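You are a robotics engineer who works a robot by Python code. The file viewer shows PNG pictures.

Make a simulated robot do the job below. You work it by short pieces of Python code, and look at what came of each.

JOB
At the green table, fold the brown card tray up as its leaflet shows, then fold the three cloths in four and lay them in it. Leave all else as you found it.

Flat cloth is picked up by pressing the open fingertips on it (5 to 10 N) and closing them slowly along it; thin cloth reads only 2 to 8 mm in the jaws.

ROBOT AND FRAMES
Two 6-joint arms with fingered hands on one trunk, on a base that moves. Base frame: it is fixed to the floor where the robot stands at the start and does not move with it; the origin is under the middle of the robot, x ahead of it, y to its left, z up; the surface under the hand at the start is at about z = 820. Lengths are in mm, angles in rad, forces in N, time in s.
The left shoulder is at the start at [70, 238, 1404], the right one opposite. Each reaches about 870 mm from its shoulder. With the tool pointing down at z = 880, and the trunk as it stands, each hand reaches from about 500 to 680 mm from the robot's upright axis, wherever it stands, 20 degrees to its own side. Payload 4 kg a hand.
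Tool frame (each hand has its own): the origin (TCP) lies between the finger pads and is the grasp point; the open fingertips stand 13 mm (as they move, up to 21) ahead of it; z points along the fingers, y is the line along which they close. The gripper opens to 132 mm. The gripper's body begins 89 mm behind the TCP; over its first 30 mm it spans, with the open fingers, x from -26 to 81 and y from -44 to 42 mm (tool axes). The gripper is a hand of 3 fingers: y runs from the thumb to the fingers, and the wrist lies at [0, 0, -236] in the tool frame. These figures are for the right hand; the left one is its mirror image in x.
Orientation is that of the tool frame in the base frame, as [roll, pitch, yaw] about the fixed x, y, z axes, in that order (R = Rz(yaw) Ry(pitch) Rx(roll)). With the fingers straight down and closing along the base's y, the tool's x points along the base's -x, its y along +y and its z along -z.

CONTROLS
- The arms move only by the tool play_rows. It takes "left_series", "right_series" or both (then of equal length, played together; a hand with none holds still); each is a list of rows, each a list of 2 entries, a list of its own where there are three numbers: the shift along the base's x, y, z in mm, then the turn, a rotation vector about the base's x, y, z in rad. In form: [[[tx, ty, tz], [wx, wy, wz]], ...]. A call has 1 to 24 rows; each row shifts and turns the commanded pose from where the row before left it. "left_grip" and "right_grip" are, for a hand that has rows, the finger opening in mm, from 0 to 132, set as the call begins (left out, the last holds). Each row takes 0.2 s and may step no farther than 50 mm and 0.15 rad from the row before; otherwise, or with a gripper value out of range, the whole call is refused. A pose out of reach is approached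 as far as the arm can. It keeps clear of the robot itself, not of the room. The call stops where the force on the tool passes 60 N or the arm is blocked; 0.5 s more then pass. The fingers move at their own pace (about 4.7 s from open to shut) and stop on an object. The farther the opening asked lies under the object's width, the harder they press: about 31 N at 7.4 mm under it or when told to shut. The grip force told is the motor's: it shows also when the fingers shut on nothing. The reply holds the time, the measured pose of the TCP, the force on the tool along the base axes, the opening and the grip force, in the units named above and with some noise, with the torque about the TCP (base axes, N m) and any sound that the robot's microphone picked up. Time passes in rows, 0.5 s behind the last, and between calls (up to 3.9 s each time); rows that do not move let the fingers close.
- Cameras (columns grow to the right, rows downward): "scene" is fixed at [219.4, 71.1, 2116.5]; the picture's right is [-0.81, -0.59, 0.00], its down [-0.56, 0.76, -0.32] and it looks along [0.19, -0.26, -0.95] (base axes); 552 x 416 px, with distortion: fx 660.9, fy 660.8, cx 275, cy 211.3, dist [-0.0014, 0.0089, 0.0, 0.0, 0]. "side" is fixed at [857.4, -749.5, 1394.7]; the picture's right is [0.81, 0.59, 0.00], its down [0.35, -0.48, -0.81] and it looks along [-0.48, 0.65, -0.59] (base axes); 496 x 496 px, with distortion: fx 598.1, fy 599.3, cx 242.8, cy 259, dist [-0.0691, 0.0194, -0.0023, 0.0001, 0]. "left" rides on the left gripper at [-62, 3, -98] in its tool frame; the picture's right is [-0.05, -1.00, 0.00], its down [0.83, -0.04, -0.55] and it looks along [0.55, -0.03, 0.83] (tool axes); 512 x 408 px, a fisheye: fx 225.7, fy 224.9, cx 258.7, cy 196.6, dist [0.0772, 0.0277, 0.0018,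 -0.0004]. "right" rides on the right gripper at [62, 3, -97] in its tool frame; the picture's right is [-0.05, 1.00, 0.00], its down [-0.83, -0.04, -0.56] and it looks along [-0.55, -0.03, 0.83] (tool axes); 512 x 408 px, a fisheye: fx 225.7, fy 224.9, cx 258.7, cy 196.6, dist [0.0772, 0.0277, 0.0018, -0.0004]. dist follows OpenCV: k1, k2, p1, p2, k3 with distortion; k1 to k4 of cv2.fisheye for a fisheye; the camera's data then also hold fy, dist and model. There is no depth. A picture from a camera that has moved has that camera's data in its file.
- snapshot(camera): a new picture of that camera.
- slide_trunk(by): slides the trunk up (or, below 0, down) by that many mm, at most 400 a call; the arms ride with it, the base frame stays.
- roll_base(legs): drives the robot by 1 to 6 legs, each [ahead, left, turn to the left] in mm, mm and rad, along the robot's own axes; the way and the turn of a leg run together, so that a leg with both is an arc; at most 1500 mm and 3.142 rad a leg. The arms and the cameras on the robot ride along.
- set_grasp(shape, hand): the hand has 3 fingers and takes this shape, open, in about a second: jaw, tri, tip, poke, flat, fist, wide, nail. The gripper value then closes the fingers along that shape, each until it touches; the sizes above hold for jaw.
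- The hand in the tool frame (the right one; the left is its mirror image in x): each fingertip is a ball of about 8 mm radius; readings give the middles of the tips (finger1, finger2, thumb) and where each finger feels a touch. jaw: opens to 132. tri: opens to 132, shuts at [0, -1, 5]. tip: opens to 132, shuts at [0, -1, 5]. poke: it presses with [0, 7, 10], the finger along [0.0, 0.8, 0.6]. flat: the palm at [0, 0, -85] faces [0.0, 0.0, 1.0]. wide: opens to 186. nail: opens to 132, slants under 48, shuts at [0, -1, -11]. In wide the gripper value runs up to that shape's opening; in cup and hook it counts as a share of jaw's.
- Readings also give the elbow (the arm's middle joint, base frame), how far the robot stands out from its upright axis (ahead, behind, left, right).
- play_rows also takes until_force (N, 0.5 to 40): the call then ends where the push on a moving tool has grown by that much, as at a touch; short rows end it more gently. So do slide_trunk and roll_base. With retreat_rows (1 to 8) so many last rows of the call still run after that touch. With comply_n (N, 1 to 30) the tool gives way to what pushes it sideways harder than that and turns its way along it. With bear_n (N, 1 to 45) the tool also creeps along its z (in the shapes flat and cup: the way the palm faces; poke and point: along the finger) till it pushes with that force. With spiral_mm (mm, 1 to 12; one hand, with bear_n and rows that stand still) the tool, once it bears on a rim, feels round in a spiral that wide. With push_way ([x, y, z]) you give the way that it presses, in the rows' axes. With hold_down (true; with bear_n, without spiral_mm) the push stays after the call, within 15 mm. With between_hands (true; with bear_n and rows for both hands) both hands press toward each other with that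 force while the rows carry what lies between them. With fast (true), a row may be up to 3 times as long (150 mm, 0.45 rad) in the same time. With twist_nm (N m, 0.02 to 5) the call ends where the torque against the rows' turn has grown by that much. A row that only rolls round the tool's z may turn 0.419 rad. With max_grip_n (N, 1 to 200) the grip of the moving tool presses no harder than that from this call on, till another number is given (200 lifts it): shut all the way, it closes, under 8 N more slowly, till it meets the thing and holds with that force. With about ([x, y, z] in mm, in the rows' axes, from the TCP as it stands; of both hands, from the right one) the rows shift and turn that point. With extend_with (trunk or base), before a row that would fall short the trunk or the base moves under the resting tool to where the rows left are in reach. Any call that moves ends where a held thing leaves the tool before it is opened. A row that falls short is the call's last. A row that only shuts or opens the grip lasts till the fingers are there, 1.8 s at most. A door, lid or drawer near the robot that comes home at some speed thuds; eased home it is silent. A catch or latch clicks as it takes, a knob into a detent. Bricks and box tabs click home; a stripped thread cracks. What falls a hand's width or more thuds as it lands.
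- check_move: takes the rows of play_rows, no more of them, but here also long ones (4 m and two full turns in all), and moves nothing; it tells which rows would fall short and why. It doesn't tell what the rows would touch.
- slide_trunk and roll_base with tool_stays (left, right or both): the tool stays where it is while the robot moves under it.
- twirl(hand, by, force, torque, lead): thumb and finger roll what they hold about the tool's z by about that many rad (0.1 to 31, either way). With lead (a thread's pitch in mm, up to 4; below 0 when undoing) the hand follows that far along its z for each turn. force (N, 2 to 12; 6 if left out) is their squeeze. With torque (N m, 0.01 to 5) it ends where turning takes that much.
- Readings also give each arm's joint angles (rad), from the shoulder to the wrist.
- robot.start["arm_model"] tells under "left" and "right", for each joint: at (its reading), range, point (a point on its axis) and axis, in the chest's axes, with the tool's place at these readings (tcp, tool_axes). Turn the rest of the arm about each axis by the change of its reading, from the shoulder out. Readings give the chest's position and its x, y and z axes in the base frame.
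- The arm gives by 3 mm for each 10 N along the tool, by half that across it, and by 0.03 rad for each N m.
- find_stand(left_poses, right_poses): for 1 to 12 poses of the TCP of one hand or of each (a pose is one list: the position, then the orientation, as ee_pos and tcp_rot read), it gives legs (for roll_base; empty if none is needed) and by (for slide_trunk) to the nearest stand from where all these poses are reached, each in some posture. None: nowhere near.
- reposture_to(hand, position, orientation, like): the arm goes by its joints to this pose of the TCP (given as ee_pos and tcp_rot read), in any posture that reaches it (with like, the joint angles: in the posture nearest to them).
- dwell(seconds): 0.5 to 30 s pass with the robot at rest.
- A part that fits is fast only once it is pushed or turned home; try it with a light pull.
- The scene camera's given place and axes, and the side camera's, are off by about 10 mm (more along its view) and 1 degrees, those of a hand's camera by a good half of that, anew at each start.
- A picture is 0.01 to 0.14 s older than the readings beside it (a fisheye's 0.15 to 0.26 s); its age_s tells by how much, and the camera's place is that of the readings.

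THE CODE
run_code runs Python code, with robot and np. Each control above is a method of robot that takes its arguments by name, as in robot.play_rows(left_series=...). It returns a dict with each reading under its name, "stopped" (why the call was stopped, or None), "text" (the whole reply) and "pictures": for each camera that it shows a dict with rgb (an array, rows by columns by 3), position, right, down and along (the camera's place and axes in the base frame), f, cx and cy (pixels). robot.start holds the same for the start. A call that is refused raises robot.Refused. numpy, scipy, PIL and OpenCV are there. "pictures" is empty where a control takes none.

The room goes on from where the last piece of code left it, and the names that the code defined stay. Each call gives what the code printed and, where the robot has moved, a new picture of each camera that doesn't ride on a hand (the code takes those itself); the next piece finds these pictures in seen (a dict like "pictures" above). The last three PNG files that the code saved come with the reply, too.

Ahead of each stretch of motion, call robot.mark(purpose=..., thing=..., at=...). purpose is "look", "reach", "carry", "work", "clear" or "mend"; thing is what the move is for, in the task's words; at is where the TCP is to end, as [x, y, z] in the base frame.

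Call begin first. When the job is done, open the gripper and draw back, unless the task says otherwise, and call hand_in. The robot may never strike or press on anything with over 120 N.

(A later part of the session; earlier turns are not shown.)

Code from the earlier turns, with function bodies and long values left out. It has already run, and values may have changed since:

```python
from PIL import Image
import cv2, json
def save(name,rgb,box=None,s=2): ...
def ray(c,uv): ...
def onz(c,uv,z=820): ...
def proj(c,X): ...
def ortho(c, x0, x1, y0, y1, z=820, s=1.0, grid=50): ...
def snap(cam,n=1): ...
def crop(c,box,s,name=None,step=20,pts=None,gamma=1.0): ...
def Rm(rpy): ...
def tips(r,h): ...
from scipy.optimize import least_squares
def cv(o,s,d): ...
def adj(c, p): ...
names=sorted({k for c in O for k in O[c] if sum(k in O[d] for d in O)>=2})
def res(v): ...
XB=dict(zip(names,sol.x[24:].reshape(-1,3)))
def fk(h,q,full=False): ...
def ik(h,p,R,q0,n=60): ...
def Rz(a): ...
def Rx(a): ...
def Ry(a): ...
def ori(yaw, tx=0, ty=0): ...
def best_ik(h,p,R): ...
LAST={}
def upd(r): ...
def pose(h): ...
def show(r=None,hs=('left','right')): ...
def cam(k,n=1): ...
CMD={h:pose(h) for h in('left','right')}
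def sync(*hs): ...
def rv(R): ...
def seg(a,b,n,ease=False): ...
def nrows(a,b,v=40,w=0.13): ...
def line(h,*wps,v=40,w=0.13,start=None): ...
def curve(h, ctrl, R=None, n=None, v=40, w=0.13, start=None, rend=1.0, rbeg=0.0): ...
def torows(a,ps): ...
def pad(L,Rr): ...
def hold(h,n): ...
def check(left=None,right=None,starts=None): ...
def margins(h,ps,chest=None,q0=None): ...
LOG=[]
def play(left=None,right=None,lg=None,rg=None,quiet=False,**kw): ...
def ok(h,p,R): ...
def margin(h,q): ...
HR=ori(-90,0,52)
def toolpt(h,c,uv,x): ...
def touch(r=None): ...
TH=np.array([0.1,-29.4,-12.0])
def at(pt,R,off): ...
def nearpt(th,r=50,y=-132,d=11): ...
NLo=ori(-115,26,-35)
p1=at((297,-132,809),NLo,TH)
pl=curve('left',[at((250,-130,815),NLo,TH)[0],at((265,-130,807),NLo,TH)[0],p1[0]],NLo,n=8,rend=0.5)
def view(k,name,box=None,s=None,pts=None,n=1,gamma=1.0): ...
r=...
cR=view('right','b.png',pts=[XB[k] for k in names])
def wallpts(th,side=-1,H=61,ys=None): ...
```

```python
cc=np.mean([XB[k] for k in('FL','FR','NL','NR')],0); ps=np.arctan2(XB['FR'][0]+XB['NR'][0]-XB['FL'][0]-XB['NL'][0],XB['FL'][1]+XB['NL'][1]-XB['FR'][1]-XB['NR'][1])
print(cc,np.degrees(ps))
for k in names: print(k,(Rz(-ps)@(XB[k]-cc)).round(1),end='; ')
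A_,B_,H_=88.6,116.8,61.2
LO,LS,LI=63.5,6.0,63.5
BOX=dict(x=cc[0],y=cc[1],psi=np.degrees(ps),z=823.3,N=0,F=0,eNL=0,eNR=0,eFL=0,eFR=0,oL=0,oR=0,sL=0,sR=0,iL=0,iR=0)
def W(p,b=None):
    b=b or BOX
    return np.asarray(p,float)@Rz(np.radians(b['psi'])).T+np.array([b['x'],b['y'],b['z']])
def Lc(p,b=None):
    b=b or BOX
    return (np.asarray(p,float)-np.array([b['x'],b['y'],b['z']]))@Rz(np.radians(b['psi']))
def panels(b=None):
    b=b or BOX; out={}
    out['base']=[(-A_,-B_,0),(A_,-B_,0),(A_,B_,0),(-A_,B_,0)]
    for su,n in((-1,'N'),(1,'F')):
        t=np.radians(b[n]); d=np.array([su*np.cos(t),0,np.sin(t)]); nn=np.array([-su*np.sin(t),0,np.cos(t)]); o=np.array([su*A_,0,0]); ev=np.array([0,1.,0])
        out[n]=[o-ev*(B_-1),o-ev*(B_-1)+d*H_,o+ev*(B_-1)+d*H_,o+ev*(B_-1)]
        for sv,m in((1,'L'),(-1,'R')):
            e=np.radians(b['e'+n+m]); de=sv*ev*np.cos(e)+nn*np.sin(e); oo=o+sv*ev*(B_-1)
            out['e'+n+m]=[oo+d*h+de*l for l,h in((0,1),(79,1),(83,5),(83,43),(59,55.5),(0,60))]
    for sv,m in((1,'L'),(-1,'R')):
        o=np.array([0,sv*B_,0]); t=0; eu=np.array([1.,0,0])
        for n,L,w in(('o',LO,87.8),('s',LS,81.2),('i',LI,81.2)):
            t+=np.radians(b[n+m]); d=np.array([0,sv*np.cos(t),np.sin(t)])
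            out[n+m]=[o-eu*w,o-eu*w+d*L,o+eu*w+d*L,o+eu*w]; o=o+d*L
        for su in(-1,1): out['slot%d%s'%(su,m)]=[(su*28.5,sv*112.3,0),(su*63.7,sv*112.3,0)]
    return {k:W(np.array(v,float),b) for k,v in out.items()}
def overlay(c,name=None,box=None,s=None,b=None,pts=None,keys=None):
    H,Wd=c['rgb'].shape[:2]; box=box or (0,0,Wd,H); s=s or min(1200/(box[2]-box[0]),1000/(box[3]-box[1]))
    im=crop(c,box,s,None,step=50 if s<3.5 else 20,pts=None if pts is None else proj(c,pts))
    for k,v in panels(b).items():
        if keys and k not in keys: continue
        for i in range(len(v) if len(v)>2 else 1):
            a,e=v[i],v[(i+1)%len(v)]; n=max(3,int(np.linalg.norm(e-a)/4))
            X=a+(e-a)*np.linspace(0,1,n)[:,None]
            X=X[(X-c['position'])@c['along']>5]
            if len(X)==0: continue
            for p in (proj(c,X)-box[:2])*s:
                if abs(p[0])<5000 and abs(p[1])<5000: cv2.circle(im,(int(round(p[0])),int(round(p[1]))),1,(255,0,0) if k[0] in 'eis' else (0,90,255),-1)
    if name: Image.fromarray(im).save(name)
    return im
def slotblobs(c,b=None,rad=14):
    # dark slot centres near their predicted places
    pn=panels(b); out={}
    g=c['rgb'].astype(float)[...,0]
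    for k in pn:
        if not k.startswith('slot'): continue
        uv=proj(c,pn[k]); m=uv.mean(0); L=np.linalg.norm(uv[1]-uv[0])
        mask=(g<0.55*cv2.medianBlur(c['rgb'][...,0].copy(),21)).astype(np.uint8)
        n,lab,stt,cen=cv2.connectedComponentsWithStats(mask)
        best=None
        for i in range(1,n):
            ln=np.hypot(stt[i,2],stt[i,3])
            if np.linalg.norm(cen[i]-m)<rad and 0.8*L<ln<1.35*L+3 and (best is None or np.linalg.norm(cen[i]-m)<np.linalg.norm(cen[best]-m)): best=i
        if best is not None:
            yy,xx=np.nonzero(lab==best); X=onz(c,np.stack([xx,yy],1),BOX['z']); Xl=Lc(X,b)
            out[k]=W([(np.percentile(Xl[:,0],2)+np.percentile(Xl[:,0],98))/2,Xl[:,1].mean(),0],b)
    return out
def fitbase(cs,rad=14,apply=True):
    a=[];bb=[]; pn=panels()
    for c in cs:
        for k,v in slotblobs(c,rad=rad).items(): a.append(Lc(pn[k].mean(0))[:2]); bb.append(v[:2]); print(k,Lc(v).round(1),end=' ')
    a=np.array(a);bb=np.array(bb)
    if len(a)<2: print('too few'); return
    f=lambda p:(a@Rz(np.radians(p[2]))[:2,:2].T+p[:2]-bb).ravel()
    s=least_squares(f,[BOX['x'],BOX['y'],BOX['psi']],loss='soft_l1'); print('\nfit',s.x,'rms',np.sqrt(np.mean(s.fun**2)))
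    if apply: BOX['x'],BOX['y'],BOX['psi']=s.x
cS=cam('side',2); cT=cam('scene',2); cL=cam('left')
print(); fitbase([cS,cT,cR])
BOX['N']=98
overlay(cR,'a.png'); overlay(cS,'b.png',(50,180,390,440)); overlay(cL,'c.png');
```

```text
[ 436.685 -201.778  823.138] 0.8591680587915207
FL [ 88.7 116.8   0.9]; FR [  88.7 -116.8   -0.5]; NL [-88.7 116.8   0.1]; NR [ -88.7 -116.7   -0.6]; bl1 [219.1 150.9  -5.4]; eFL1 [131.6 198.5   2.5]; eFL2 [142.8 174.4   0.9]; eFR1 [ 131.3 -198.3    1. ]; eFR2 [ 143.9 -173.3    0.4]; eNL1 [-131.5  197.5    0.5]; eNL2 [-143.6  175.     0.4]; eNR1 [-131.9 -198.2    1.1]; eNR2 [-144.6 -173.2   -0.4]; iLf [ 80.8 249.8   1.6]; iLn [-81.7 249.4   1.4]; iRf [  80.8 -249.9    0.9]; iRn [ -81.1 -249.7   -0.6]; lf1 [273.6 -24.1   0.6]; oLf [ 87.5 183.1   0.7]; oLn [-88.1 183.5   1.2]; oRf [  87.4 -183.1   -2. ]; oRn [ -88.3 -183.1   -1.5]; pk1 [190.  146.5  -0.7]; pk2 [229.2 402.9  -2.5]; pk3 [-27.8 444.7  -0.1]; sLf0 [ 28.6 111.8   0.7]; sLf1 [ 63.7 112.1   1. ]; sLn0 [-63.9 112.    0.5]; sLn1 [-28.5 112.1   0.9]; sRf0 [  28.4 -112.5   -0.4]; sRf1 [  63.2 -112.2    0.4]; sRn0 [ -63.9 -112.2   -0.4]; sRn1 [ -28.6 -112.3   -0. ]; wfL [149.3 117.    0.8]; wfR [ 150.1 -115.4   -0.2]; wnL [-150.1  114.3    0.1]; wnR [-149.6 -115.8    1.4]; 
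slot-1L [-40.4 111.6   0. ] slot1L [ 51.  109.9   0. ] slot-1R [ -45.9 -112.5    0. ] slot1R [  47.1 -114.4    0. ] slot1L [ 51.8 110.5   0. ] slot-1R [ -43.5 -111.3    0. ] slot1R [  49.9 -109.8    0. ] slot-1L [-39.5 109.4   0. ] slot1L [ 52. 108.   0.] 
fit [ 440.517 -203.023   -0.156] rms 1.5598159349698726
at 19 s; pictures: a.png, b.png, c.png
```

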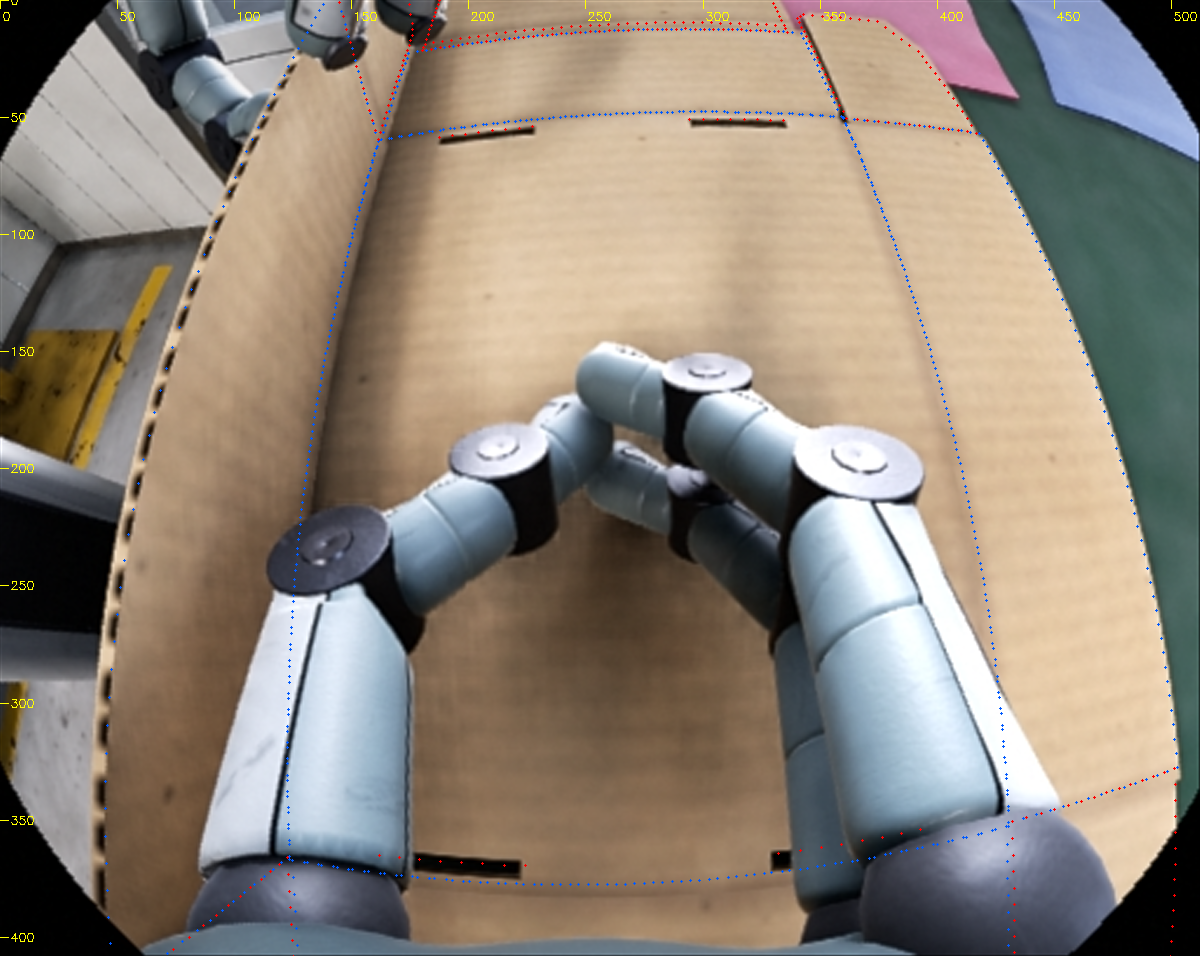

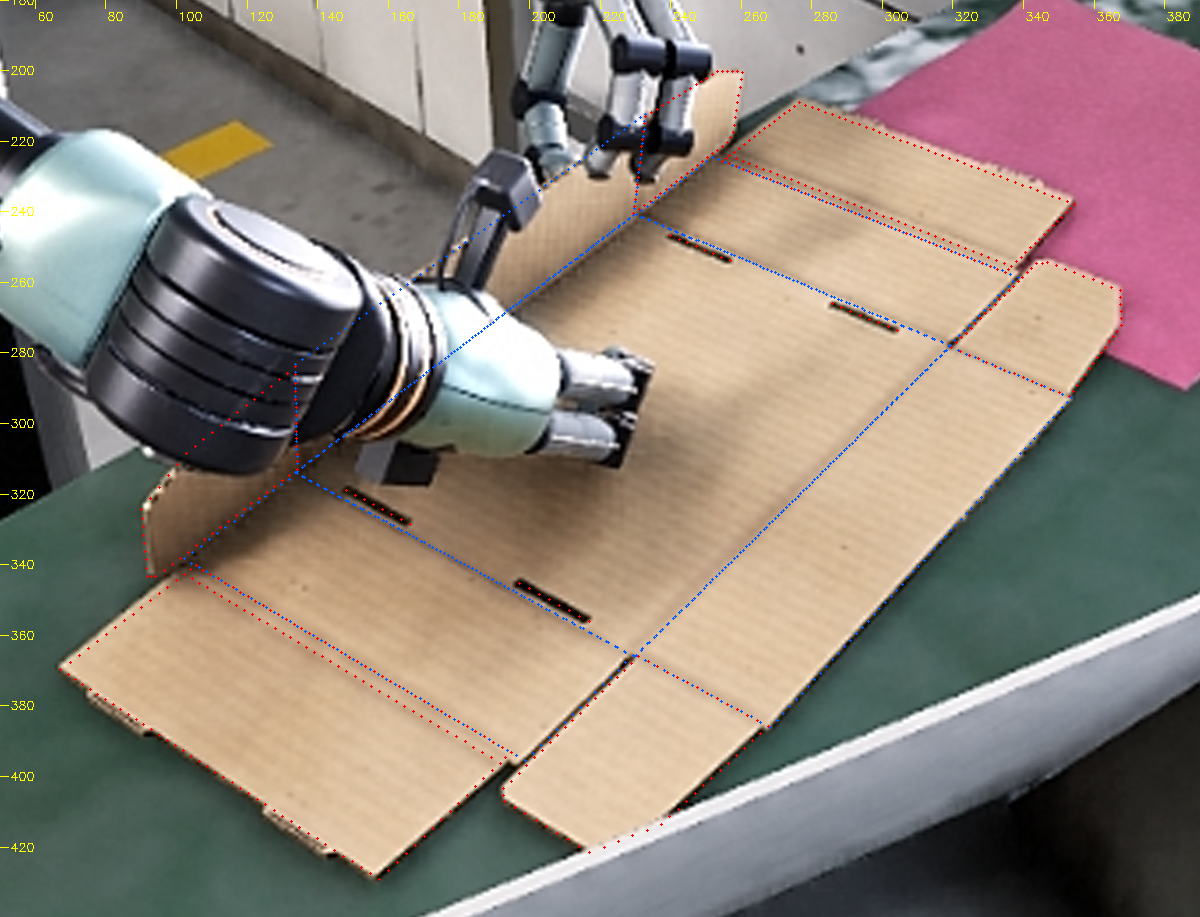

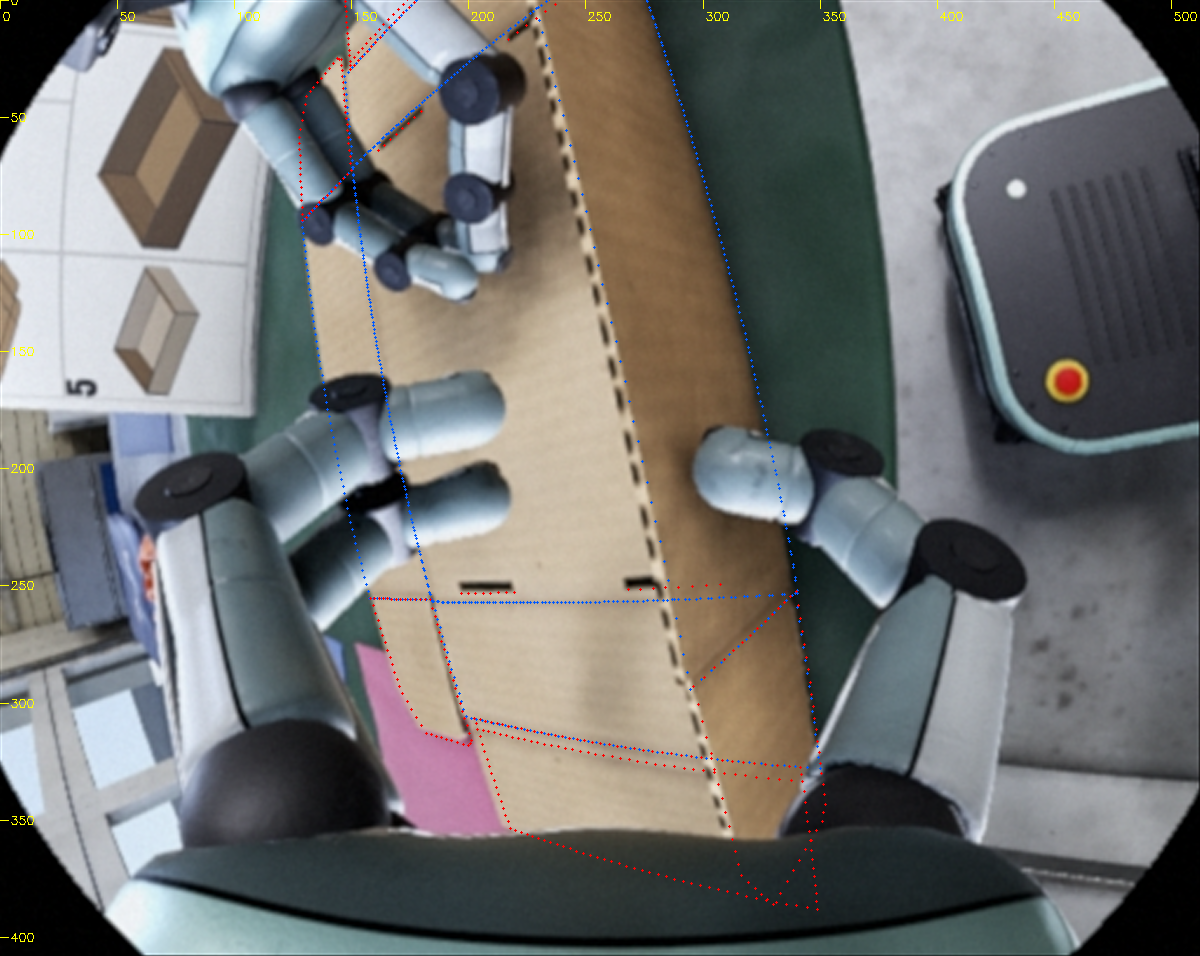

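```python
def nearpt(th,r=50,v=70,d=11):
    t=np.radians(th)
    return W([-A_-r*np.cos(t)-d*np.sin(t),v,r*np.sin(t)-d*np.cos(t)])
print(tips(LAST,'left')[2],nearpt(99,44),CMD['left'][0]+NLo@TH)
r=play([at(nearpt(t,r=rr),NLo,TH) for t,rr in ((106,42),(111,42),(111,42),(111,42))])
cR=cam('right');cL=cam('left');fitbase([cR,cam('side')])
BOX['N']=106
overlay(cL,'a.png',(150,100,400,350))
r=play([at(nearpt(t,r=rr),NLo,TH) for t,rr in ((100,44),(88,46),(74,48))])
cR=cam('right');cL=cam('left');fitbase([cR,cam('side')])
BOX['N']=90
overlay(cL,'b.png',(150,100,400,350));overlay(cR,'c.png');
```

```text
[ 345.667 -129.95   868.239] [ 348.126 -132.771  868.479] [ 347.245 -132.     866.416]
t 19.8 stopped: None
  left [ 382.5 -144.5  874.8] [2.506 0.333 1.023] F [-5.5  0.6 -0.3] T [-0.01  0.03  0.06] gap 40.3 0.1
  > left_touch: [-, -, [4.9, -22.7, -2.9]]
  > right_touch: [-, [-15.1, -1.3, 10.7], -]
  > left joints allow a turn about the tool's z of: [2.269, -3.491]
slot-1L [-45.5 110.    0. ] slot1L [ 46.1 110.2   0. ] slot-1L [-46.1 111.8   0. ] slot1L [ 45.2 111.9   0. ] slot-1R [ -47.7 -112.1    0. ] slot1R [  44.9 -112.4    0. ] 
fit [ 439.781 -203.699   -0.469] rms 0.7943364090914165
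t 20.9 stopped: None
  left [ 355.1 -144.7  874.4] [2.505 0.332 1.021] F [-1.6  0.4 -0.4] T [-0.01  0.    0.01] gap 39.8 0.0
  > left_touch: [-, -, [4.2, -22.4, -3.8]]
  > right_touch: [-, [-15.9, -2.1, 10.3], -]
  > left joints allow a turn about the tool's z of: [2.269, -3.491]
slot-1L [-45.2 110.3   0. ] slot1L [ 46.1 111.1   0. ] slot-1L [-46.  112.4   0. ] slot1L [ 45.3 113.    0. ] slot-1R [ -46.8 -111.6    0. ] slot1R [  46.7 -111.4    0. ] 
fit [ 439.814 -203.631   -0.457] rms 0.8914101682779304
at 21 s; pictures: scene, side, a.png, b.png, c.png
```

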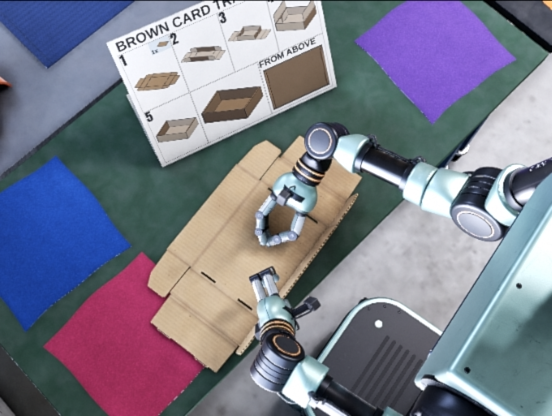

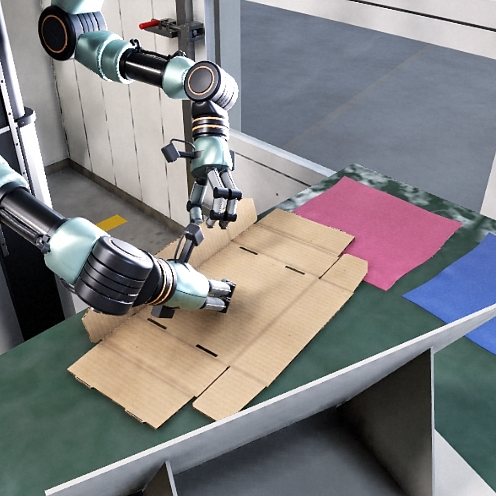

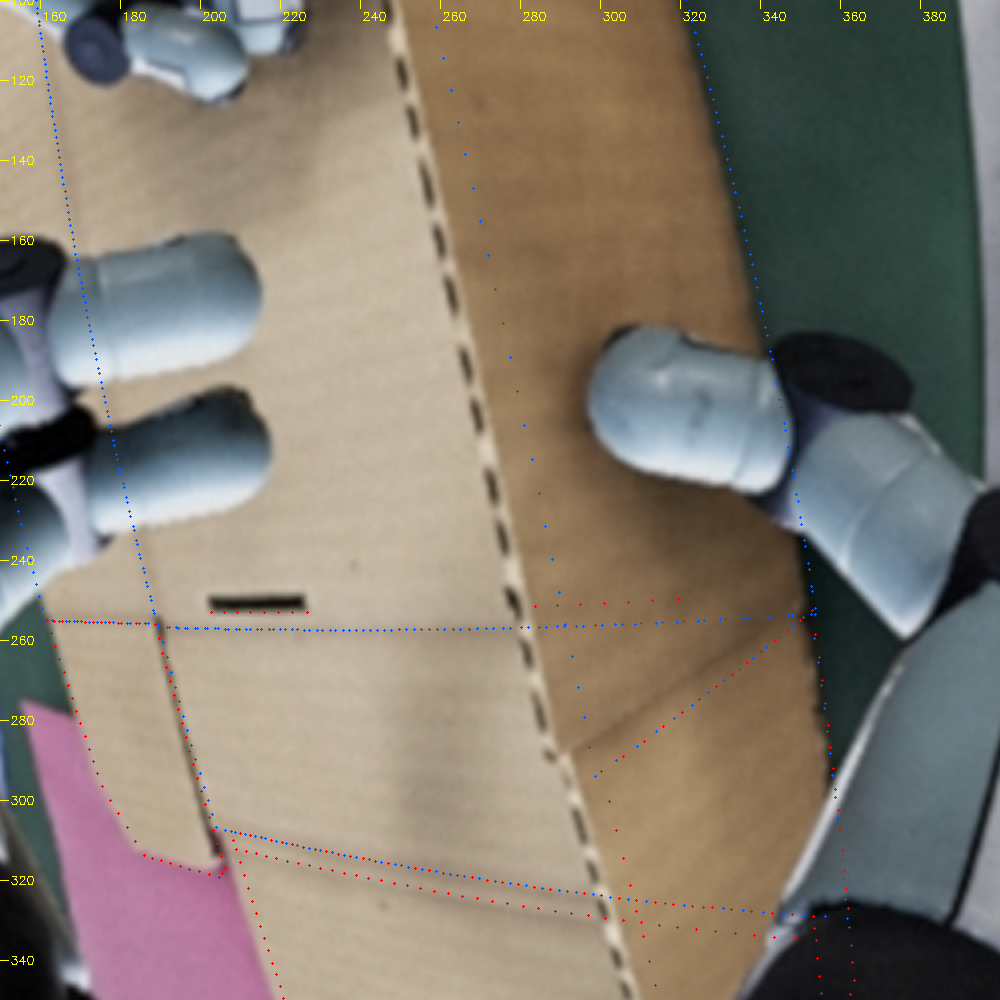

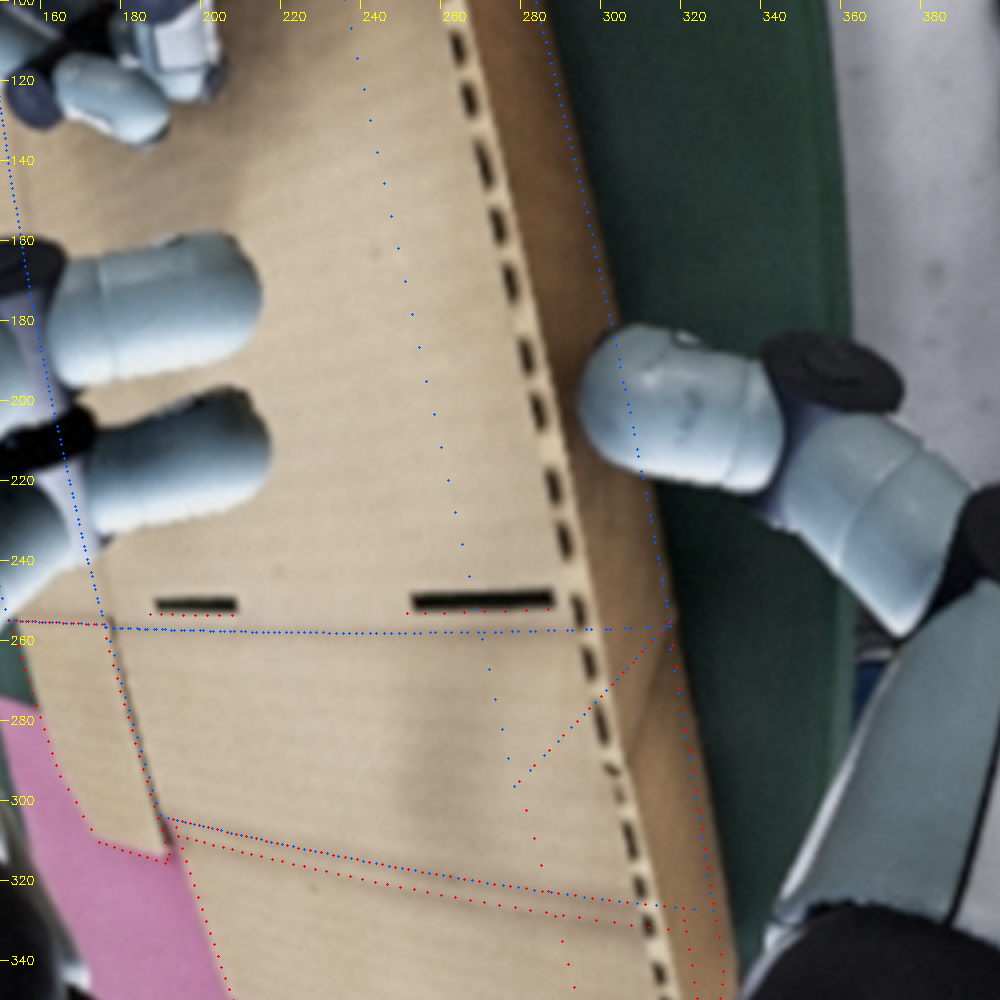

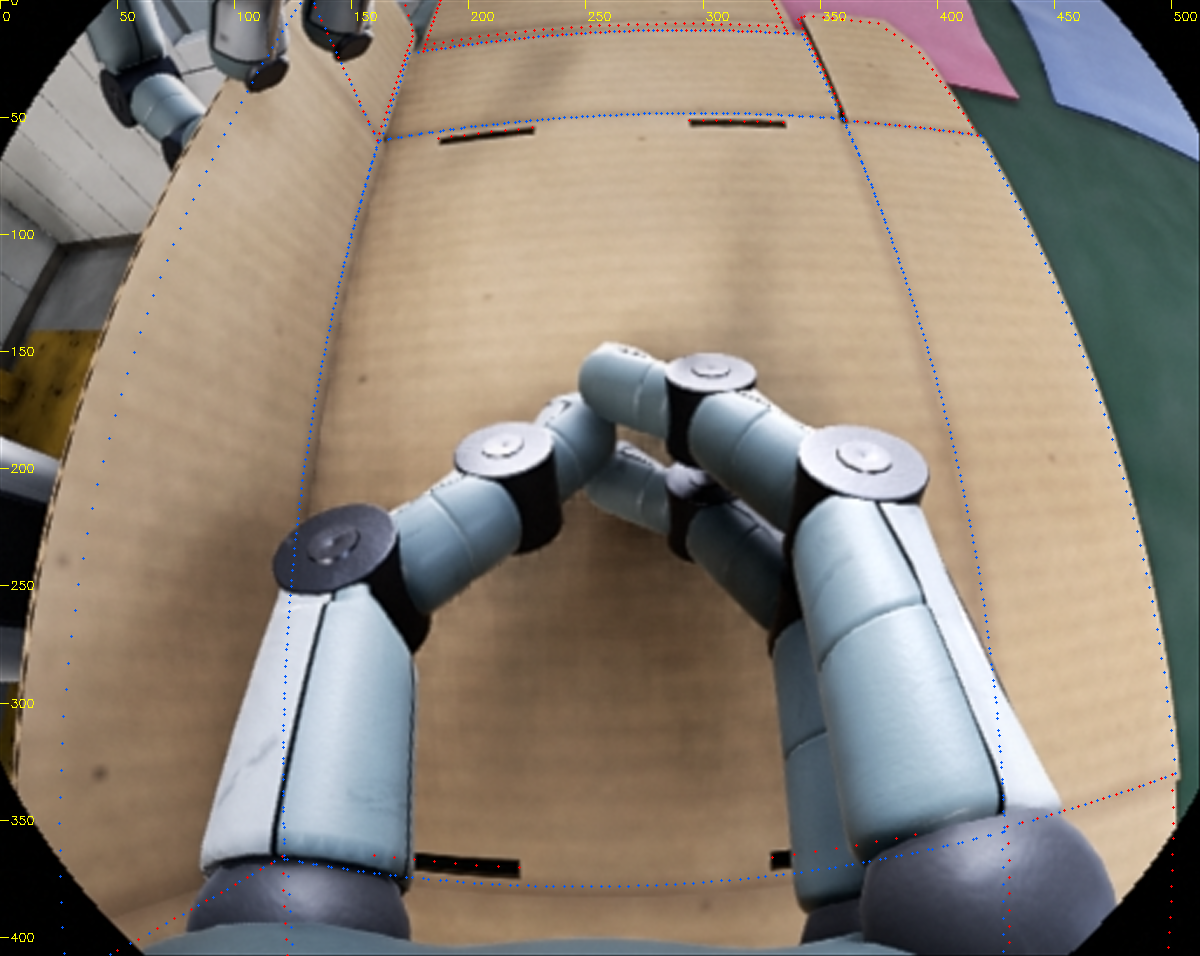

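```python
robot.mark(purpose='work',thing='card tray: shift the holding hand to make room for creasing the near wall',at=[462,-212,842])
r=play([at(nearpt(t,r=rr),NLo,TH) for t,rr in ((64,49),(54,50))])
def wallangle(c,uv,n,b=None):
    # angle of long wall n from pixels on its top edge
    su=-1 if n=='N' else 1; o=Lc(c['position'],b); out=[]
    for d in ray(c,uv)@Rz(np.radians((b or BOX)['psi'])):
        o2=np.array([o[0]-su*A_,o[2]]); d2=d[[0,2]]; a=d2@d2; bq=o2@d2; disc=bq*bq-a*(o2@o2-H_**2)
        if disc<0: out.append(None); continue
        out.append([round(float(np.degrees(np.arctan2(*(lambda p:(p[1],su*p[0]))(o2+d2*(-bq+sg*np.sqrt(disc))/a)))),1) for sg in(-1,1)])
    return out
cL=cam('left'); BOX['N']=60; overlay(cL,'a.png',(150,100,400,350))
pr=curve('right',[(432,-222,856),(462,-212,858),(462,-212,847)],HR,n=4)
print(margins('right',pr)[0]); check(None,pr)
```

```text
t 21.7 stopped: None
  left [ 340.9 -145.1  864.3] [2.505 0.332 1.021] F [-0.2 -0.1 -0.2] T [-0.02 -0.03  0.01] gap 40.0 0.1
  > right_touch: [-, [-14.9, -0.8, 10.4], -]
  > left joints allow a turn about the tool's z of: [2.269, -3.665]
[0.07, 0.06, 0.06, 0.06]
every row is in reach
right fingertips at the last pose, as now bent (base frame): [[463.0, -202.0, 845.0], [461.0, -219.0, 827.0], [453.0, -212.0, 836.0]]
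at 22 s; pictures: scene, side, a.png
```

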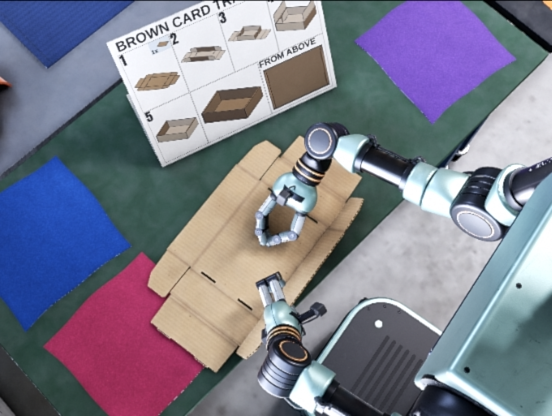

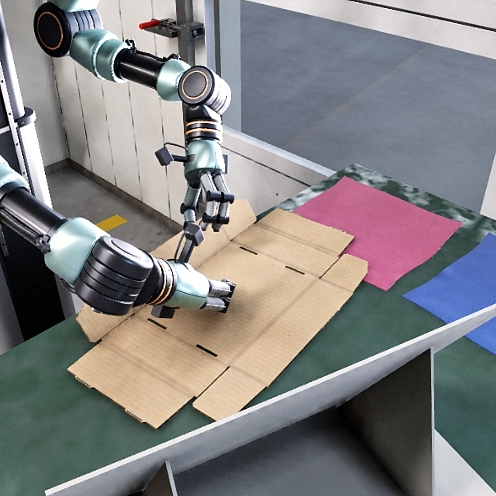

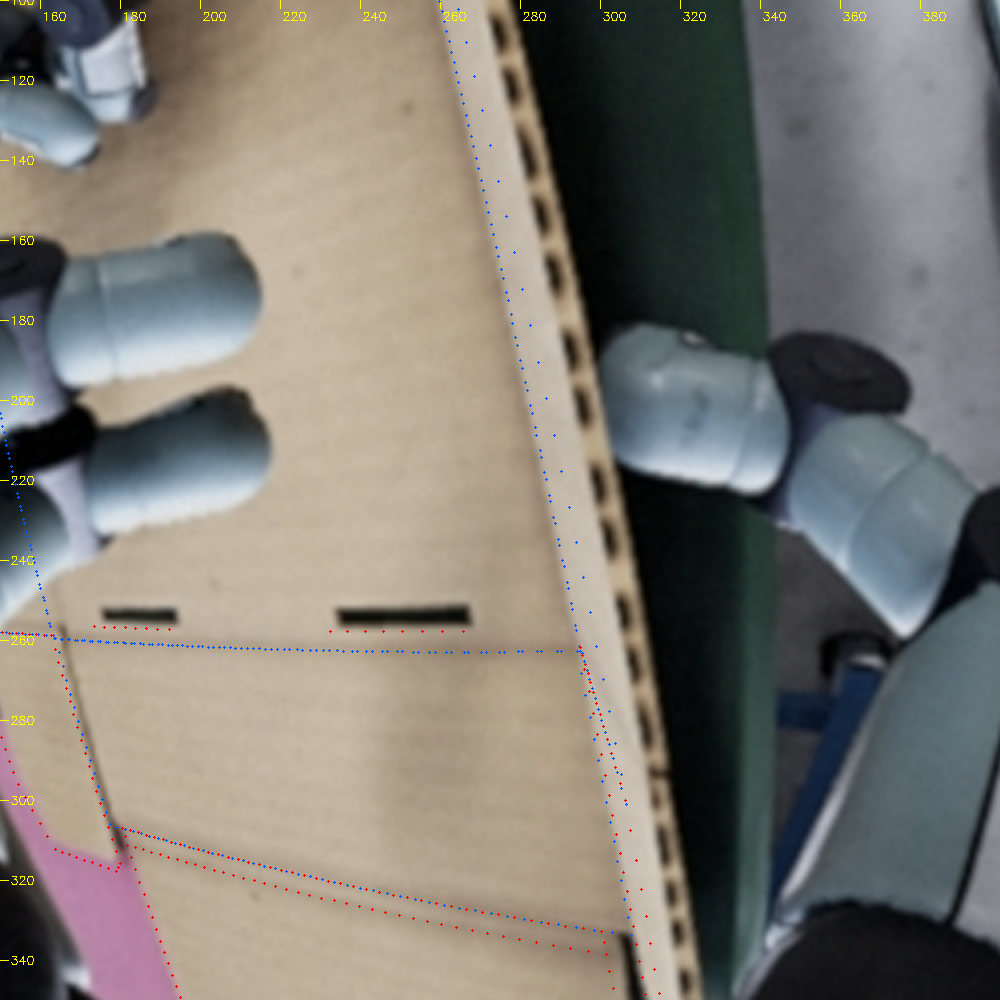

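```python
sync('right')
pr=curve('right',[(432,-222,858),(462,-212,860),(462,-212,845)],HR,n=4)
r=play(None,pr,quiet=True)
r=play(None,hold('right',7),bear_n=20,push_way=[0,0,-1],hold_down=True)
arc=[at(nearpt(t,r=rr,v=62),NLo,TH) for t,rr in ((68,50),(83,49),(98,48),(112,47),(124,46),(135,45),(145,45),(145,45),(145,45))]
print(margins('left',arc)[0]); check(arc)
robot.mark(purpose='work',thing='near long wall of the card tray (crease it well over)',at=[float(x) for x in arc[-1][0]])
r=play(arc); show(r,['right'])
cR=cam('right');cL=cam('left');fitbase([cR,cam('side')])
BOX['N']=145
overlay(cL,'a.png');overlay(cR,'c.png');
```

```text
t 25.0 stopped: None
  right [ 458.6 -211.4  841. ] [-3.129 -0.908  1.566] F [-2.3  1.4 17.7] T [-0.07  0.07 -0.1 ] gap 0.7 3.0
  > right_touch: [-, [-14.6, -5.3, 7.3], -]
  > right joints allow a turn about the tool's z of: [3.142, -2.793]
[-0.01, -0.01, -0.0, 0.01, 0.01, 0.02, 0.03, 0.03, 0.03]
left hand would fall short: row 1 (row 1: the arm would meet the robot's body; short by 5.0 mm and 0.0 rad; another posture of the arm reaches the last pose; with extend_with the robot looks for a place from which the rows are in reach)
left fingertips at the last pose, as now bent (base frame): [[421.0, -164.0, 894.0], [433.0, -145.0, 886.0], [382.0, -139.0, 859.0]]
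t 25.7 stopped: None
  left [ 346.5 -149.8  870.8] [2.505 0.332 1.021] F [-1.   0.3 -0.9] T [-0.02 -0.04  0.01] gap 40.2 0.0
  > left_touch: [-, -, [1.7, -21.6, -11.9]]
  > left hand out of reach, approached as far as the arm can: row 1 (row 1: the arm would meet the robot's body; short by 5.0 mm and 0.0 rad)
  > right_touch: [-, [-14.5, -6.0, 7.2], -]
  > left joints allow a turn about the tool's z of: [2.269, -3.665]
t 25.7 stopped: None
  right [ 458.7 -211.   840.6] [-3.131 -0.908  1.567] F [-1.3  1.  18.8] T [-0.08  0.07 -0.08] gap 2.9 2.8
  > left_touch: [-, -, [1.7, -21.6, -11.9]]
  > left hand out of reach, approached as far as the arm can: row 1 (row 1: the arm would meet the robot's body; short by 5.0 mm and 0.0 rad)
  > right_touch: [-, [-14.5, -6.0, 7.2], -]
  > left joints allow a turn about the tool's z of: [2.269, -3.665]
slot-1L [-43.6 111.    0. ] slot1L [ 47.5 111.9   0. ] slot1R [  43.9 -111.8    0. ] slot-1L [-44.  113.3   0. ] slot1L [ 47.2 114.1   0. ] slot1R [  47.7 -110.3    0. ] 
fit [ 441.05  -202.901   -0.676] rms 1.314444494554311
at 26 s; pictures: scene, side, a.png, c.png
```

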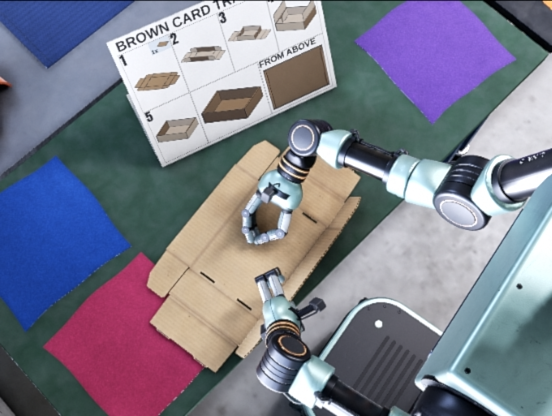

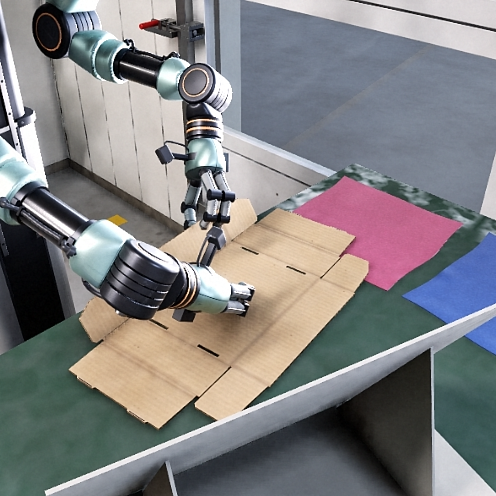

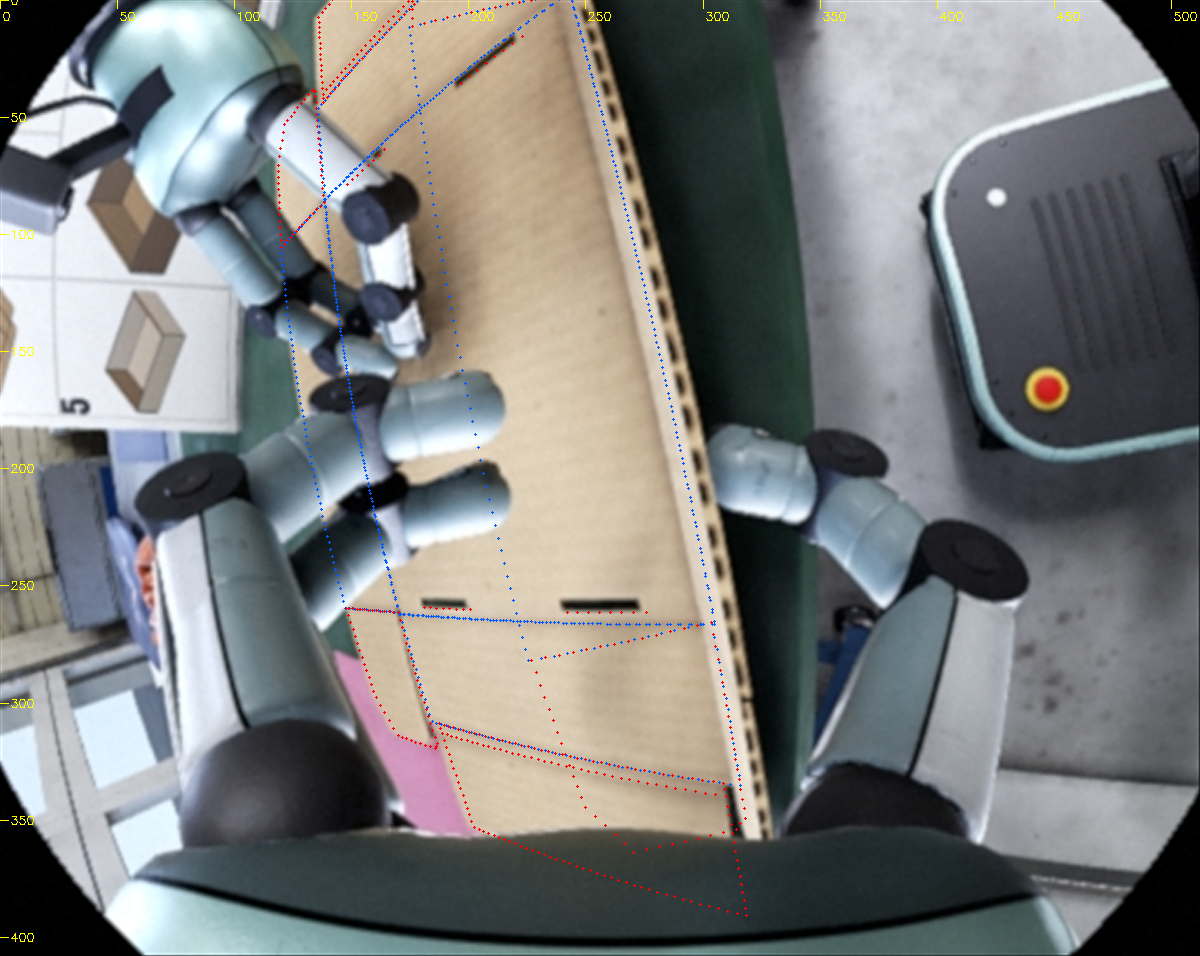

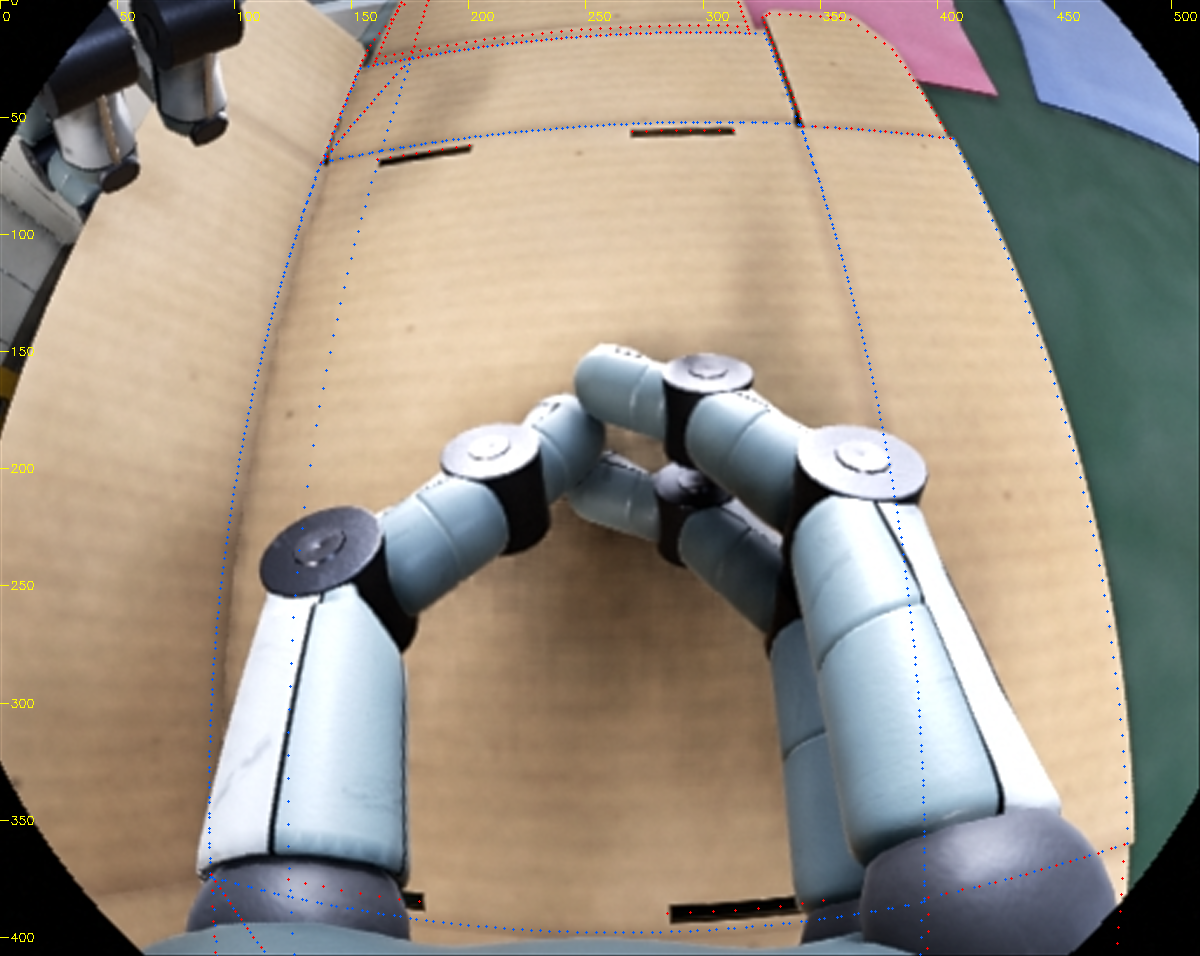

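```python
def checkok(left=None,right=None,verbose=True):
    L,Rr,n=pad(left,right); k={}
    step=max(1,int(np.ceil(n/24)))
    def thin(x):
        y=x[step-1::step]
        return y if (n%step==0) else y+[x[-1]]
    if L: k['left_series']=torows(CMD['left'],thin(L))
    if Rr: k['right_series']=torows(CMD['right'],thin(Rr))
    t=robot.check_move(**k)['text']
    good='every row is in reach' in t
    if not good and verbose: print(t)
    return good
def play(left=None,right=None,lg=None,rg=None,quiet=False,nocheck=False,**kw):
    L,Rr,n=pad(left,right); r=None
    if not nocheck and not checkok(left,right): raise RuntimeError('out of reach, nothing moved')
    for i in range(0,n,24):
        k=dict(kw)
        if L:
            k['left_series']=torows(CMD['left'],L[i:i+24])
            if lg is not None: k['left_grip']=lg
        if Rr:
            k['right_series']=torows(CMD['right'],Rr[i:i+24])
            if rg is not None: k['right_grip']=rg
        r=upd(robot.play_rows(**k)); LOG.append(r['text'])
        bad=bool(r['stopped']) or 'out of reach' in r['text']
        if bad or 'bear_n' in kw or 'comply_n' in kw:
            for h,x in(('left',L),('right',Rr)):
                if x: syncf(h,x[min(i+23,n-1)][1] if not bad else None)
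            if bad: break
        else:
            if L: CMD['left']=L[i:i+24][-1]
            if Rr: CMD['right']=Rr[i:i+24][-1]
    if not quiet: show(r,[h for h,x in(('left',L),('right',Rr)) if x])
    return r
def syncf(h,R=None):
    # commanded pose = measured pose less the arm's give
    p,Rq=pose(h); F=np.array(LAST[h+'_contact_force']); z=Rq[:,2]
    give=0.15*F+0.15*z*(F@z)
    CMD[h]=(p-give,Rq if R is None else R)
syncf('left'); syncf('right',HR)
print(LAST['right_fingertips'])
arc=[at(nearpt(t,r=rr,v=70),NLo,TH) for t,rr in ((80,49),(96,48),(111,47),(124,46),(135,45),(145,45),(145,45),(145,45))]
print(margins('left',arc)[0])
r=play(arc); show(r,['right'])
cR=cam('right');cL=cam('left');fitbase([cR,cam('side')])
BOX['N']=145
overlay(cL,'a.png');overlay(cR,'c.png');
```

```text
[[11.9, 2.9, 3.4], [-11.9, -1.7, -0.3], [0.0, -10.2, 2.4]]
[0.03, 0.04, 0.04, 0.05, 0.05, 0.06, 0.06, 0.06]
t 27.8 stopped: None
  left [ 408.7 -146.2  866.6] [2.51  0.335 1.025] F [-7.1 -1.5  4.3] T [0.05 0.11 0.13] gap 40.6 0.0
  > left_touch: [-, -, [4.4, -21.3, -5.3]]
  > right_touch: [-, [-14.7, -4.2, 7.6], -]
  > left joints allow a turn about the tool's z of: [2.269, -3.491]
t 27.8 stopped: None
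  right [ 459.3 -211.5  840.9] [-3.138 -0.907  1.573] F [-0.7  1.7 19.9] T [-0.07  0.04 -0.09] gap 0.8 2.5
  > left_touch: [-, -, [4.4, -21.3, -5.3]]
  > right_touch: [-, [-14.7, -4.2, 7.6], -]
  > left joints allow a turn about the tool's z of: [2.269, -3.491]
slot-1L [-43.5 110.7   0. ] slot1L [ 47.8 111.    0. ] slot1R [  43.7 -113.1    0. ] slot-1L [-44.3 112.9   0. ] slot1L [ 48.3 113.1   0. ] slot-1R [ -43.5 -111.1    0. ] slot1R [  47.6 -111.1    0. ] 
fit [ 442.736 -202.74    -0.873] rms 1.3425454039745168
at 28 s; pictures: scene, side, a.png, c.png
```

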